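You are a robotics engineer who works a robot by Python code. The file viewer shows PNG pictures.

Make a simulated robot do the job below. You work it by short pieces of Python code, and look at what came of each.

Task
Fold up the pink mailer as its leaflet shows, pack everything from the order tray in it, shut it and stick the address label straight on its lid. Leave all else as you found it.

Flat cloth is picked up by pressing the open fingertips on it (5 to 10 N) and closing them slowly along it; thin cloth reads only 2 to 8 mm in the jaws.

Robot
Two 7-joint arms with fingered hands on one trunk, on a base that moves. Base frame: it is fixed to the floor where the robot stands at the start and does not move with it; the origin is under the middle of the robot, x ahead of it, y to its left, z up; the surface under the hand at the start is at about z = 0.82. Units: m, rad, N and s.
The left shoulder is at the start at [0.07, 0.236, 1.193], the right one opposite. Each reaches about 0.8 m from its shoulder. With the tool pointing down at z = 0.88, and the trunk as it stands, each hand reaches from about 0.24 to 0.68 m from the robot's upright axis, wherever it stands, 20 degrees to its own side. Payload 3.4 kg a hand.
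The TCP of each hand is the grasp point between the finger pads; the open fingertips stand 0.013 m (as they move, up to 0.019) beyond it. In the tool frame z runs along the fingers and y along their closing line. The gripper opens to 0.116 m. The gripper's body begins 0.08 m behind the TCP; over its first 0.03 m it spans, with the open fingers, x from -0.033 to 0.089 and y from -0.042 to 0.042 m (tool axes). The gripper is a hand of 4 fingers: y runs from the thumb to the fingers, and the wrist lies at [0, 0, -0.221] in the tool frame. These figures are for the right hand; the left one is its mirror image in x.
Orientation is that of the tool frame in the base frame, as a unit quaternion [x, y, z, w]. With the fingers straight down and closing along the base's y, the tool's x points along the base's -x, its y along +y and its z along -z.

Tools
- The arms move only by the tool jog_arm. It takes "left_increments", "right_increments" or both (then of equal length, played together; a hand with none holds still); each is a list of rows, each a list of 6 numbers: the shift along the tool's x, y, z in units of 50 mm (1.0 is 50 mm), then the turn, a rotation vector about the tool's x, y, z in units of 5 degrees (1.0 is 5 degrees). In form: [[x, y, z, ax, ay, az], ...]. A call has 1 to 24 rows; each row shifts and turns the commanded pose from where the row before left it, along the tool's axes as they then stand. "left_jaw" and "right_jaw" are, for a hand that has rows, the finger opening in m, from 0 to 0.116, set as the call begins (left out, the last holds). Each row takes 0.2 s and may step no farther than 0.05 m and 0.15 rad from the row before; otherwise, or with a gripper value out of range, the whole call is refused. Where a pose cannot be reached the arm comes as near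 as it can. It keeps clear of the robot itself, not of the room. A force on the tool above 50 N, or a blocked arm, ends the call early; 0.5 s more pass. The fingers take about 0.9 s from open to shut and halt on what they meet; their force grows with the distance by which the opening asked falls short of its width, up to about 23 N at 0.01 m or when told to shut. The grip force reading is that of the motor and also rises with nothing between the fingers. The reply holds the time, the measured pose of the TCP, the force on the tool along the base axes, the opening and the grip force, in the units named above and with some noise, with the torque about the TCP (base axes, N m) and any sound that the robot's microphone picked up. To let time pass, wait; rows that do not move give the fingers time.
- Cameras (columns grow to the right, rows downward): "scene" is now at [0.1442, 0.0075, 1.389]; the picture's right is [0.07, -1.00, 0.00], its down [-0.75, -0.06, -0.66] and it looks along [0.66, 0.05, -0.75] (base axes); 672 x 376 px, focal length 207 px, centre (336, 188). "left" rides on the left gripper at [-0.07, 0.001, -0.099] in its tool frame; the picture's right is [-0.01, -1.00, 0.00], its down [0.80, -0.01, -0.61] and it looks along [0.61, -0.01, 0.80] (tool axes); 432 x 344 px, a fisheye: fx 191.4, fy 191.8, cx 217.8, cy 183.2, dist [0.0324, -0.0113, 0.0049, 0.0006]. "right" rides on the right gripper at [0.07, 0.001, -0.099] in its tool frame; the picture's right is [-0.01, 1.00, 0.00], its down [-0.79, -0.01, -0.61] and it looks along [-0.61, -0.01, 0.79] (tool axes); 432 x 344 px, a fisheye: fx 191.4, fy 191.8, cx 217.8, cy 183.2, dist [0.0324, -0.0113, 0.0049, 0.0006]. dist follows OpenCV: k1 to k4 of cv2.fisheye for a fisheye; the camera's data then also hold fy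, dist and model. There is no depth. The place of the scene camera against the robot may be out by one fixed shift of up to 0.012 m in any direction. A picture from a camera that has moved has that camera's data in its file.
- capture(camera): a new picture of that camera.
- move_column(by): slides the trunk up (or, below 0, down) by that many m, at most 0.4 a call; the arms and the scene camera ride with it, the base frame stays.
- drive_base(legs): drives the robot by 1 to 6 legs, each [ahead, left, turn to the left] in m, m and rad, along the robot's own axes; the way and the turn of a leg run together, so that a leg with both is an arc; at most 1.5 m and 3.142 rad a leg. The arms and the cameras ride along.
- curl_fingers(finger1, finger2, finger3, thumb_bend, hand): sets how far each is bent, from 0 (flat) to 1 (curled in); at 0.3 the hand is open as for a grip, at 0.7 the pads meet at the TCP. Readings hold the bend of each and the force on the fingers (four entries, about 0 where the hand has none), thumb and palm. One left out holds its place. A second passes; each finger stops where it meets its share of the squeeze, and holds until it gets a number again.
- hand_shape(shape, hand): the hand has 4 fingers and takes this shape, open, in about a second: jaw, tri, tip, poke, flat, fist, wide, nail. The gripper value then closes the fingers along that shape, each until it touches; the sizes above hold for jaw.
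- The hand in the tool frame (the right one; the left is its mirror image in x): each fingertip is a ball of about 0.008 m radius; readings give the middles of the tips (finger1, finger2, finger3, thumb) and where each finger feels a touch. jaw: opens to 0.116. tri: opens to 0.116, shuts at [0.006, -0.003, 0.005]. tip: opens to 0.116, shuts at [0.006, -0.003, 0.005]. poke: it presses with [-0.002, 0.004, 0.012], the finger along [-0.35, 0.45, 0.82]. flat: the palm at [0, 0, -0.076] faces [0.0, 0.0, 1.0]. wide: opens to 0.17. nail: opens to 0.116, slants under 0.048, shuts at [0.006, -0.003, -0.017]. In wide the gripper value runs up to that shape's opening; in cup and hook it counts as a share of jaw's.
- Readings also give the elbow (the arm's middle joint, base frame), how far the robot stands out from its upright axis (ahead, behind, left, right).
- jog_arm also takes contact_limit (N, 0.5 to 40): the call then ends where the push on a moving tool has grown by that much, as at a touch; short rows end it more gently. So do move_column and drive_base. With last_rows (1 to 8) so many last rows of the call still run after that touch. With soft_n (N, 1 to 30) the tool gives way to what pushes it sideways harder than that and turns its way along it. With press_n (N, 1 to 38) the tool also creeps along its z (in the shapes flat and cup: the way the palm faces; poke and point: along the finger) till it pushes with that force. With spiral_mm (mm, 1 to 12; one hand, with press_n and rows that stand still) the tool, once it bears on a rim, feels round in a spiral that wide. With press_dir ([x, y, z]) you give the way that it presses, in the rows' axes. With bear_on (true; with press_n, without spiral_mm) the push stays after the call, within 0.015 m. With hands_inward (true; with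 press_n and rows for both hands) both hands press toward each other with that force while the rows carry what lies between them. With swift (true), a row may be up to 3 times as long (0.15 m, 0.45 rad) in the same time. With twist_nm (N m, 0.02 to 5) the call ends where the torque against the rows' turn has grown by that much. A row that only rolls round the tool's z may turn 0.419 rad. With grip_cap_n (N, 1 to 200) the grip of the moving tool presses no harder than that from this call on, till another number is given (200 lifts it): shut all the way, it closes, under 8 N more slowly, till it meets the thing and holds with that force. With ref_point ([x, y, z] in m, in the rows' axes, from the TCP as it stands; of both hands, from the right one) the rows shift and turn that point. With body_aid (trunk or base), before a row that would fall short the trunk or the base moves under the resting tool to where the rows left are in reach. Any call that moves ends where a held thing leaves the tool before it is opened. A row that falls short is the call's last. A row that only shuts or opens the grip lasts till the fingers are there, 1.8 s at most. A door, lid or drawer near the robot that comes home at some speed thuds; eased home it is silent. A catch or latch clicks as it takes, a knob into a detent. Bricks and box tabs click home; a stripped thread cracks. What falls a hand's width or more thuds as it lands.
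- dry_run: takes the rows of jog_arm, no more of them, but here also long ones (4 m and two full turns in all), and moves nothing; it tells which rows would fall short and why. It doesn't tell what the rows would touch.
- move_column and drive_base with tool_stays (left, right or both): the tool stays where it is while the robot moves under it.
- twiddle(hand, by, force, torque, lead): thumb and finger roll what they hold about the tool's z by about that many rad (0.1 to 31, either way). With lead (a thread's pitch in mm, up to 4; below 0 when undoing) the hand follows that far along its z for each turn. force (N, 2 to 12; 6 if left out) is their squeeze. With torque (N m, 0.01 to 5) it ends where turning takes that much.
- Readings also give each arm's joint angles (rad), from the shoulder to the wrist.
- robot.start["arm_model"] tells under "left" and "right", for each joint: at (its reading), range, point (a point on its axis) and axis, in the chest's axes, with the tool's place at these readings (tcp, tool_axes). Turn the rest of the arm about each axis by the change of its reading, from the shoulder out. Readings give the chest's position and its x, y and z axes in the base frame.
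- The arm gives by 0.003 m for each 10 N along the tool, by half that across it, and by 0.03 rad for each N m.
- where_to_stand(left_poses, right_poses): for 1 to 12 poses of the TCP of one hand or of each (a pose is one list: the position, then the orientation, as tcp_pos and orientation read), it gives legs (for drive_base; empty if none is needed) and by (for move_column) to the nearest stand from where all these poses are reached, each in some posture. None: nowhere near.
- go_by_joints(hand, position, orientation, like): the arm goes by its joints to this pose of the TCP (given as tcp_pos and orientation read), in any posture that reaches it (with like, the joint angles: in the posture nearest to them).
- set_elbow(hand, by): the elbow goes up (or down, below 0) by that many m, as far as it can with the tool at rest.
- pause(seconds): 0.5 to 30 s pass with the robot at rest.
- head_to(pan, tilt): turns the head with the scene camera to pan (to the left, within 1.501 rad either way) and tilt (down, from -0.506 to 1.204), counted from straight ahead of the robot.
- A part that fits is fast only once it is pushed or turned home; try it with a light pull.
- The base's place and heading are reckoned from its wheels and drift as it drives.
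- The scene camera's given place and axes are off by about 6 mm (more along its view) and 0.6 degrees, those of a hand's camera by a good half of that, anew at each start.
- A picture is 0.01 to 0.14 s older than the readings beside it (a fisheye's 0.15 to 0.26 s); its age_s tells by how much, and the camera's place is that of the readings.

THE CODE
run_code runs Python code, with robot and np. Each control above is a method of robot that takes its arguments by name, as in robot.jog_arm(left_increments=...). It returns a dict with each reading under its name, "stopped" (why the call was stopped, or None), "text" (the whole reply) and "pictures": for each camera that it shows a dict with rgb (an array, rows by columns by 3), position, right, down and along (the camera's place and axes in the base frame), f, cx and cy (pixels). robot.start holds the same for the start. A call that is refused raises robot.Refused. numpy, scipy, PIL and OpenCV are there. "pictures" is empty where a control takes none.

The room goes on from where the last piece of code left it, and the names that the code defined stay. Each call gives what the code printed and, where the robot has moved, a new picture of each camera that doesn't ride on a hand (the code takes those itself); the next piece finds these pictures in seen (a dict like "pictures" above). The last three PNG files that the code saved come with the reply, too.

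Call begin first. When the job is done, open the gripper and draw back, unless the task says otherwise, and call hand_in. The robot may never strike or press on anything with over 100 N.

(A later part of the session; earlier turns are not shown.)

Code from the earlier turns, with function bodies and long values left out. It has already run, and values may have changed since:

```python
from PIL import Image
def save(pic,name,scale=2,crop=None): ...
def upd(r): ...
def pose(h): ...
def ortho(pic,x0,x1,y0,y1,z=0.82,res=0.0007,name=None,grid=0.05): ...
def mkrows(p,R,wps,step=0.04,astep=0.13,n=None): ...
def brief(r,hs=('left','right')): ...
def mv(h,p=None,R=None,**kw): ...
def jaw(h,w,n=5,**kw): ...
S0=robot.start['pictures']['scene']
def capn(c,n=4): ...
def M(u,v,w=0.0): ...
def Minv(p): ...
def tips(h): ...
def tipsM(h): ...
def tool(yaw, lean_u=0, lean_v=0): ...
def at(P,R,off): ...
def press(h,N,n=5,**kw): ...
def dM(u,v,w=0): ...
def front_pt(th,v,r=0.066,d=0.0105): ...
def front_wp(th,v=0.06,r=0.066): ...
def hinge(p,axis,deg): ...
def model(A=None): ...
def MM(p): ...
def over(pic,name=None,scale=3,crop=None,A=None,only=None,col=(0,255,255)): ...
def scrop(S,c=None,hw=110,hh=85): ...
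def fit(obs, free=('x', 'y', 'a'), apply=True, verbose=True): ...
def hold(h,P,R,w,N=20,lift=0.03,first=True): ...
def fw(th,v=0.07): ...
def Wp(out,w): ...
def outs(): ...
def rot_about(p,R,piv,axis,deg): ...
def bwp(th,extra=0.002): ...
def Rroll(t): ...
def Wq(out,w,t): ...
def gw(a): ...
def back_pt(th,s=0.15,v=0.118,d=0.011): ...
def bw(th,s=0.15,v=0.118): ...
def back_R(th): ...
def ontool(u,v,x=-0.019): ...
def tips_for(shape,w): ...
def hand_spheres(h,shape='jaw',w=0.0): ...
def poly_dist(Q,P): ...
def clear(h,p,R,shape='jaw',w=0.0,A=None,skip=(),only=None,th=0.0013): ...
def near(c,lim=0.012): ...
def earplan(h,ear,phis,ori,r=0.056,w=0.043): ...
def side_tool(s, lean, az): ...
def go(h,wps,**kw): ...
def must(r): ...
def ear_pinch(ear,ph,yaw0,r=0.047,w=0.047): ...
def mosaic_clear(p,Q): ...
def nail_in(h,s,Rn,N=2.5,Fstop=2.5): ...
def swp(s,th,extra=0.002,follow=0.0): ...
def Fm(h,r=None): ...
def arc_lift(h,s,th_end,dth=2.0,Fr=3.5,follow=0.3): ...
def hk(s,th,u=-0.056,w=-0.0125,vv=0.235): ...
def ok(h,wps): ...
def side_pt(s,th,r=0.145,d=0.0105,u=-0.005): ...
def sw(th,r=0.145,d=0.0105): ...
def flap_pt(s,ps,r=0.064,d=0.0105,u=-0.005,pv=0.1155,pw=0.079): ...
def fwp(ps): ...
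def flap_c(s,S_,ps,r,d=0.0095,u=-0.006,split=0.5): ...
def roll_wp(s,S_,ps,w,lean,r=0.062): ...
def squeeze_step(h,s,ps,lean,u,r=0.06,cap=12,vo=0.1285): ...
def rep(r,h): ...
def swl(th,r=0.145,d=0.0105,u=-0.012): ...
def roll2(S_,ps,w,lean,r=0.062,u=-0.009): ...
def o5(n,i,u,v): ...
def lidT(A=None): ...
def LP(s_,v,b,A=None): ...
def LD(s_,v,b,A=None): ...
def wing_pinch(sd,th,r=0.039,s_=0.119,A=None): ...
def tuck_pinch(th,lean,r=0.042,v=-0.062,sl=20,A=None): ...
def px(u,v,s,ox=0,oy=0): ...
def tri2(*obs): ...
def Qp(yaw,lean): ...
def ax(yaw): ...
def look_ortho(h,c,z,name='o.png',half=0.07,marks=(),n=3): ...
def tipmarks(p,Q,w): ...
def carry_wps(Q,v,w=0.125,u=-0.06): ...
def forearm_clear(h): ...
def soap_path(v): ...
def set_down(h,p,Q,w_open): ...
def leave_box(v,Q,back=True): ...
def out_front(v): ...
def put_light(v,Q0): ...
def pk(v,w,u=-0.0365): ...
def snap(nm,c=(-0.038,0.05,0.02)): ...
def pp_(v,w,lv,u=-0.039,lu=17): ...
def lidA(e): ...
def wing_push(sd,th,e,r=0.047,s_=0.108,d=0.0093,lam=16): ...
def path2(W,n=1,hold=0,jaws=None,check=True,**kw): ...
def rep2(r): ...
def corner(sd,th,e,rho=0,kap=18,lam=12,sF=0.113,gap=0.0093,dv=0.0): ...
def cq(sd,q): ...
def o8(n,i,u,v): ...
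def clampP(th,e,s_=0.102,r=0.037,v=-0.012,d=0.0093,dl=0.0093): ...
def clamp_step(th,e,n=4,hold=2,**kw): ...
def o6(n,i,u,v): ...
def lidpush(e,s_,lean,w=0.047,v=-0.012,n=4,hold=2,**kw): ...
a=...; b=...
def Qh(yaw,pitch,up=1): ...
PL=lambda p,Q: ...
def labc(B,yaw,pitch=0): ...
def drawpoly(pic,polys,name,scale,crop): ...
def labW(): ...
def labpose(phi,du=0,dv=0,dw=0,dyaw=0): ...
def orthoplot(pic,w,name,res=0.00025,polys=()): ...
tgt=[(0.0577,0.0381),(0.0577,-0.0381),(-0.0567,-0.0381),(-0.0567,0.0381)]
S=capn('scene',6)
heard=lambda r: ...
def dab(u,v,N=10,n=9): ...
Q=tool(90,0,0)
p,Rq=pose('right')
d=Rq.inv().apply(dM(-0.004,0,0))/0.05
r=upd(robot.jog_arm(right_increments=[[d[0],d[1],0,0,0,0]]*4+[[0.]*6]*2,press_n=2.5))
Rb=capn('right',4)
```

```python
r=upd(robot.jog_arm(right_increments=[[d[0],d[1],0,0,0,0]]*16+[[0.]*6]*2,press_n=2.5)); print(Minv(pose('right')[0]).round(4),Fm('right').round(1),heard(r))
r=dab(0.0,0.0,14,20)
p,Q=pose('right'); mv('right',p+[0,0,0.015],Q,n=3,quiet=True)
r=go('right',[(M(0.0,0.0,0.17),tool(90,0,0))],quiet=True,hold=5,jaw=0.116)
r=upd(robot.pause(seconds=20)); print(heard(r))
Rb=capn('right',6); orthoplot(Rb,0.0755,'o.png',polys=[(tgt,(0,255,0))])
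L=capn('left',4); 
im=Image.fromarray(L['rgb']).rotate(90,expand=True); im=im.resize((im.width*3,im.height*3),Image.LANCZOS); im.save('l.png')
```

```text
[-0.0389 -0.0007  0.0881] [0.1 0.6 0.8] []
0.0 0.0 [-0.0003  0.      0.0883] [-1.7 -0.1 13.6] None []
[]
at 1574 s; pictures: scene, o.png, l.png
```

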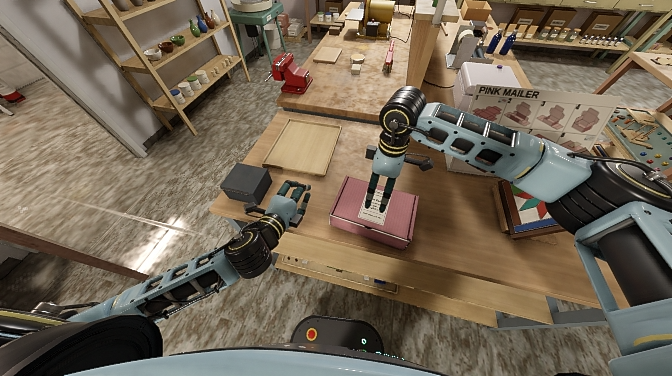

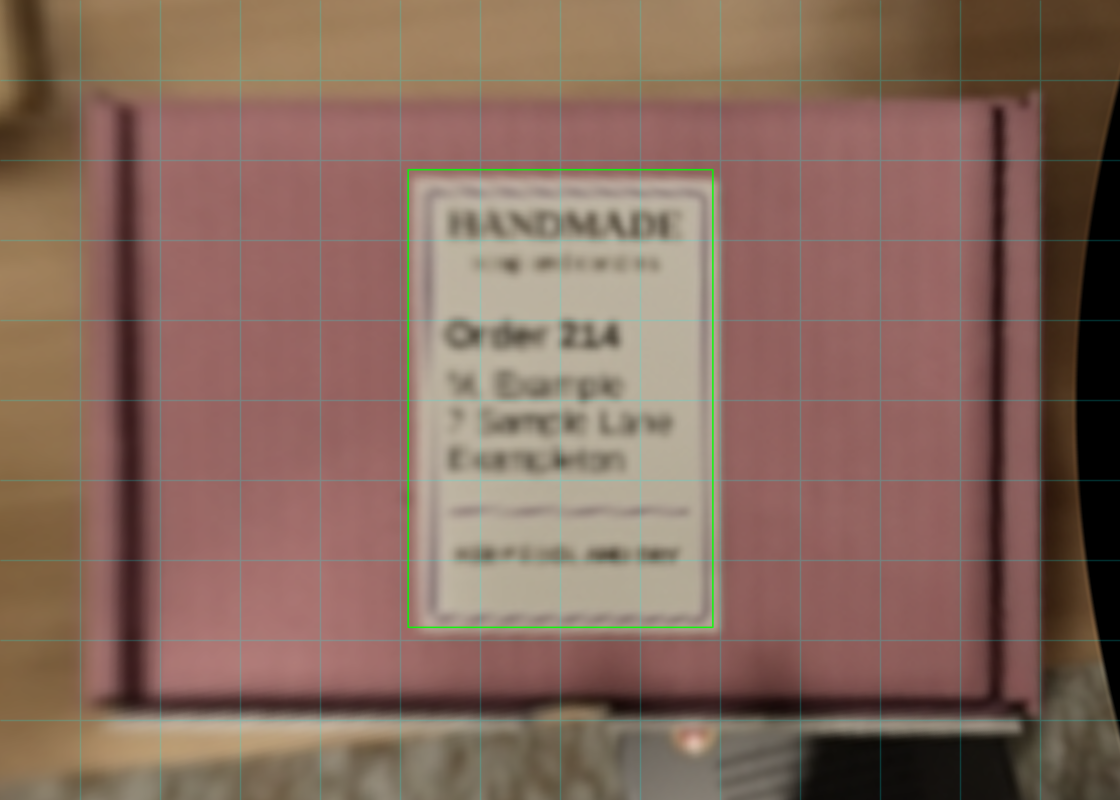

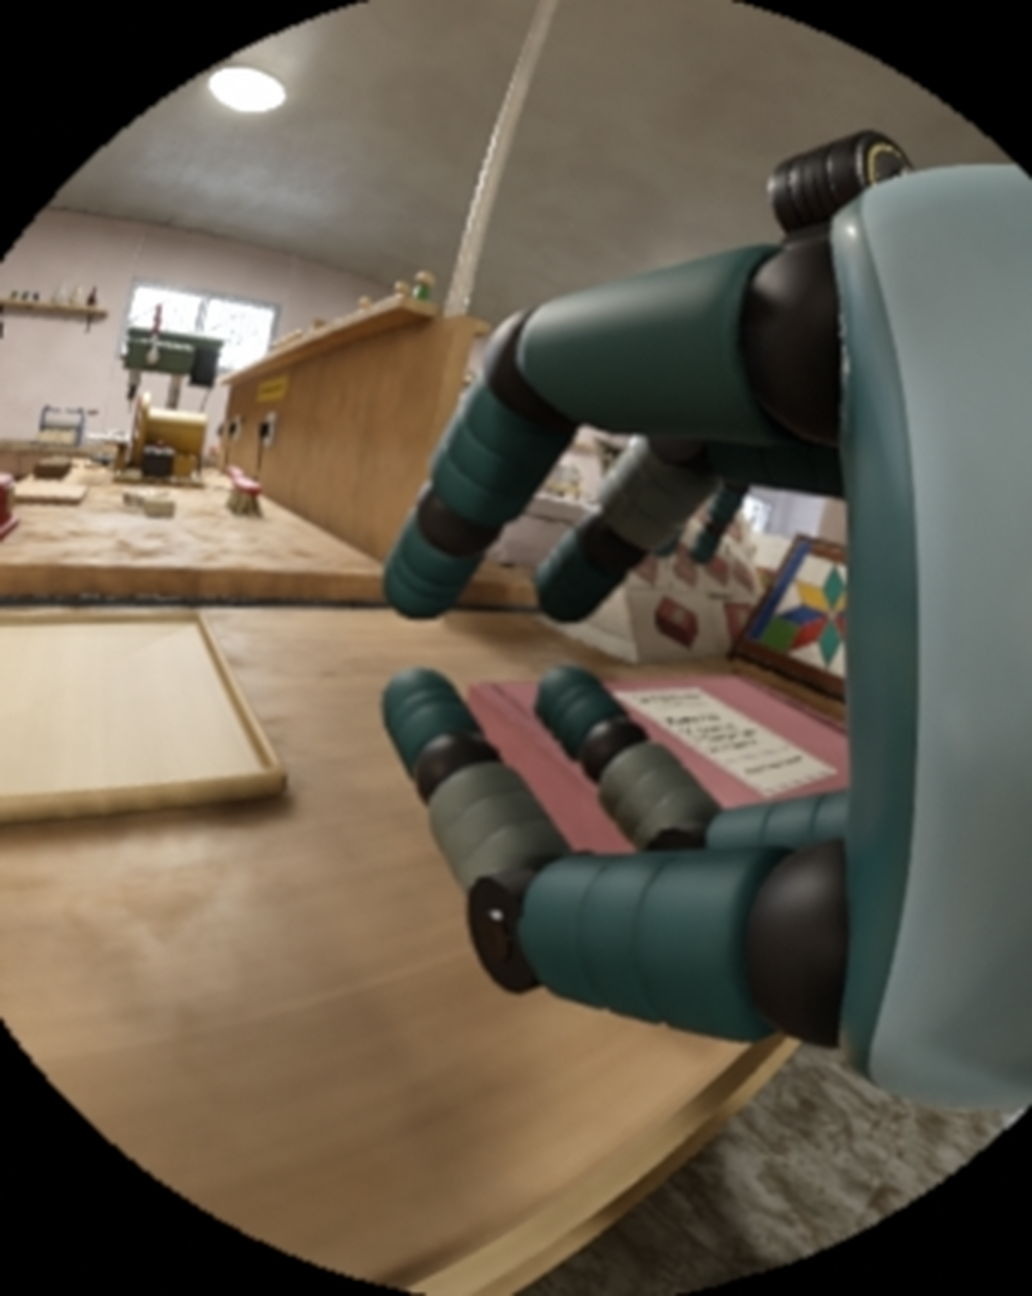

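```python
p,Q=pose('left')
r=go('left',[(p+[-0.02,0.05,0.04],Q)],jaw=0.116,quiet=True,hold=3,grip_cap_n=200)
r=go('right',[(M(-0.02,-0.03,0.23),tool(90,0,0)),(M(-0.06,-0.14,0.25),tool(90,0,0))],quiet=True,hold=2)
r=upd(robot.drive_base(legs=[[0,0,-0.2],[-0.1,0,0]])); print(r['stopped'],r['robot x, y, heading']); brief(r,('left','right'))
r=upd(robot.head_to(pan=0.0,tilt=0.85))
r=upd(robot.pause(seconds=5))
S=capn('scene',5); save(S,'s.png',3,(110,50,560,290))
a=ortho(S0,0.45,1.15,-0.75,0.45,z=0.83,res=0.001); b=ortho(S,0.45,1.15,-0.75,0.45,z=0.83,res=0.001)
Image.fromarray(np.vstack([a,b])).save('o.png')
```

```text
Traceback (most recent call last):
  File "code213", line 2, in <module>
    r=go('left',[(p+[-0.02,0.05,0.04],Q)],jaw=0.116,quiet=True,hold=3,grip_cap_n=200)
  File "code46", line 10, in go
    if 'every row is in reach' not in t: raise RuntimeError(t[:500])
                                         ^^^^^^^^^^^^^^^^^^^^^^^^^^^
RuntimeError: left hand would fall short: row 4 (row 4: joint 4 at its end (1 is at the shoulder); short by 0.004 m and 0.0 rad; the last pose is in reach with the trunk moved by 0.05 m; with body_aid the robot looks for a place from which the rows are in reach)
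left fingertips at the last pose, as now bent (base frame): [[0.583, 0.163, 0.998], [0.582, 0.125, 0.998], [0.591, 0.125, 1.021], [0.591, 0.162, 1.02]]
at 1574 s; pictures: scene
```

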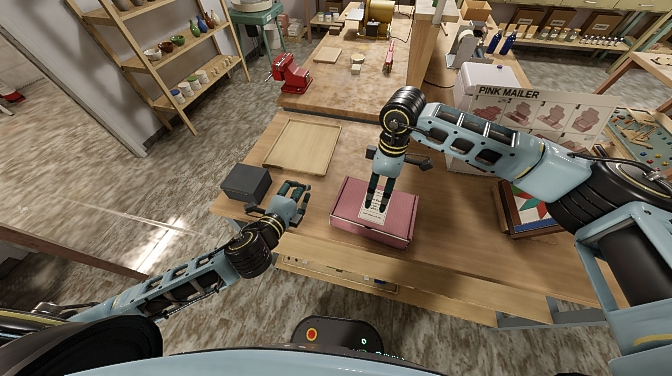

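```python
r=upd(robot.move_column(by=0.08)); print(r['stopped'],r['stands out'])
r=jaw('left',0.116,n=6,grip_cap_n=200)
r=upd(robot.drive_base(legs=[[-0.12,0,0],[0,0,-0.15]])); print(r['stopped'],r['robot x, y, heading']); brief(r,('left','right'))
r=upd(robot.head_to(pan=-0.03,tilt=0.85))
r=upd(robot.pause(seconds=5))
S=capn('scene',5); save(S,'s.png',3,(110,50,560,290))
a=ortho(S0,0.45,1.15,-0.75,0.45,z=0.83,res=0.001); b=ortho(S,0.45,1.15,-0.75,0.45,z=0.83,res=0.001)
Image.fromarray(np.vstack([a,b])).save('o.png')
```

```text
None [0.553, 0.263, 0.502, 0.408]
t=1577.3 
 L p=[0.6022 0.0934 1.0501] z=[ 0.94 -0.   -0.34] y=[-0.34 -0.01 -0.94] F=[0.1 0.2 0.6] w=0.1158 gf=0.0 ff=[0.0, 0.1, 0.0, 0.0, 0.0, 0.0]
  >> left joints allow a turn about the tool's z of: [1.396, -2.967]
None [0.0736, -0.1609, 0.066]
t=1579.7 
 L p=[0.5135 0.0058 1.05  ] z=[ 0.93 -0.15 -0.34] y=[-0.34  0.05 -0.94] F=[-0.5  0.   0.1] w=0.1158 gf=0.2 ff=[0.0, 0.0, 0.0, 0.0, 0.0, 0.0]
 R p=[ 0.5527 -0.2076  1.0705] z=[-0. -0. -1.] y=[-0.98  0.18  0.  ] F=[-0.7 -0.6  0.6] w=0.1156 gf=0.1 ff=[0.0, 0.0, 0.0, 0.1, 0.0, 0.0]
at 1586 s; pictures: scene, s.png, o.png
```

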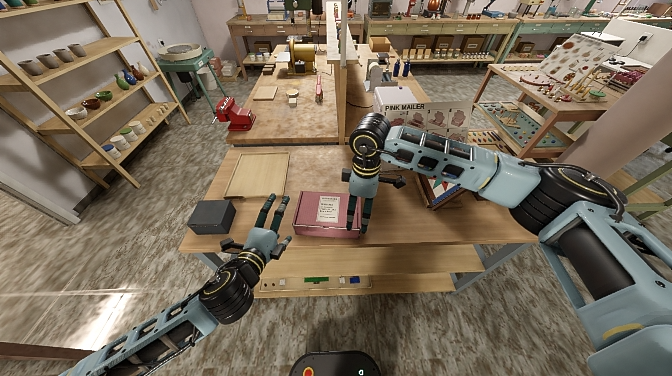

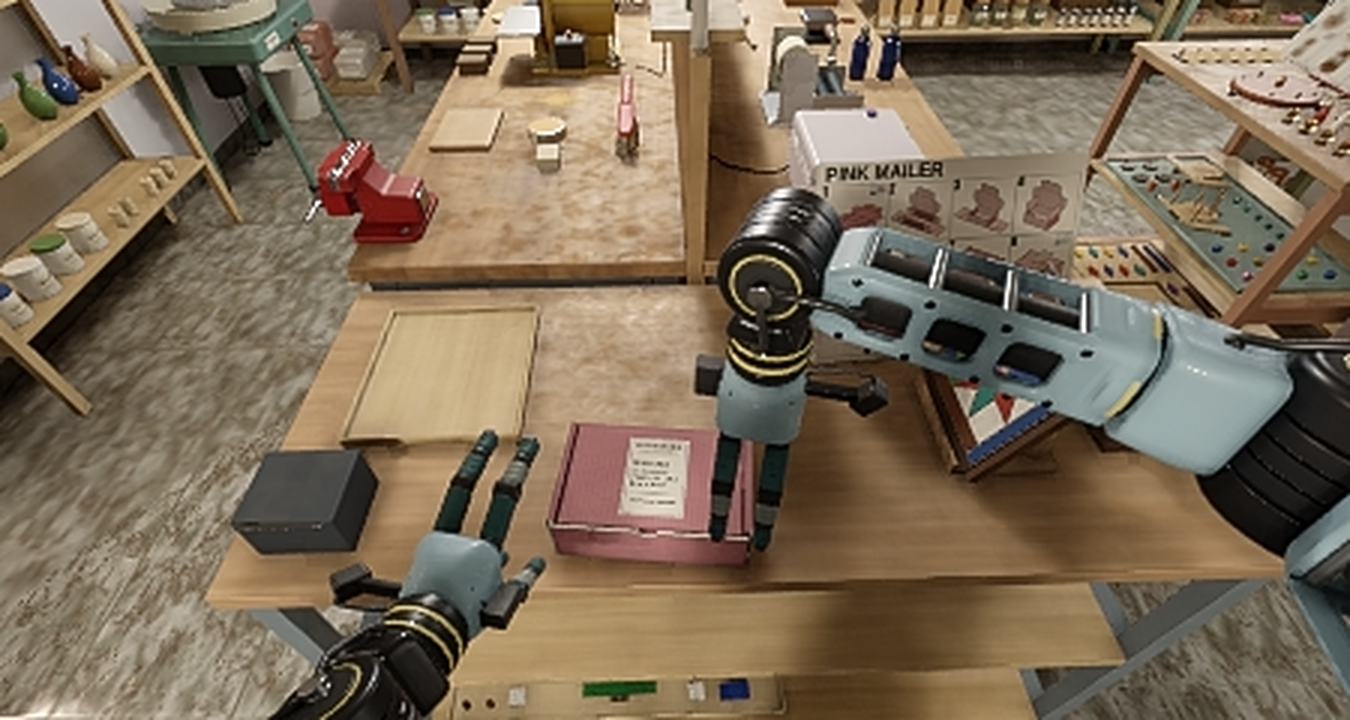

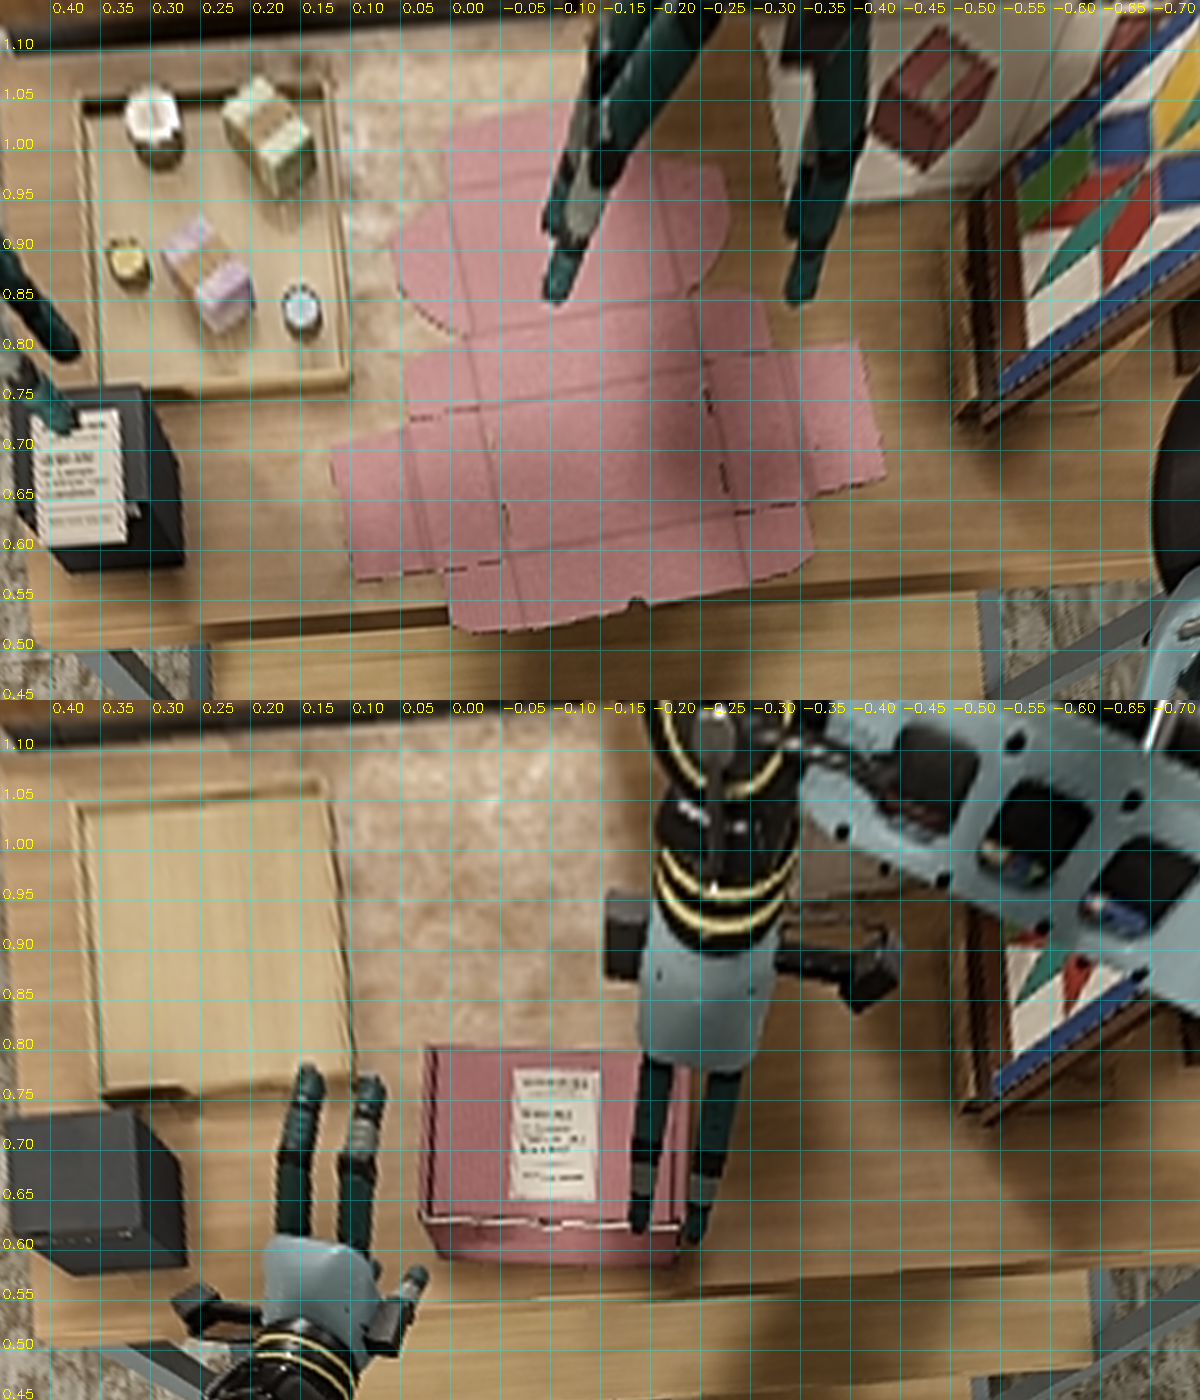

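Request:
hand_in()

```text
Handed in.
```

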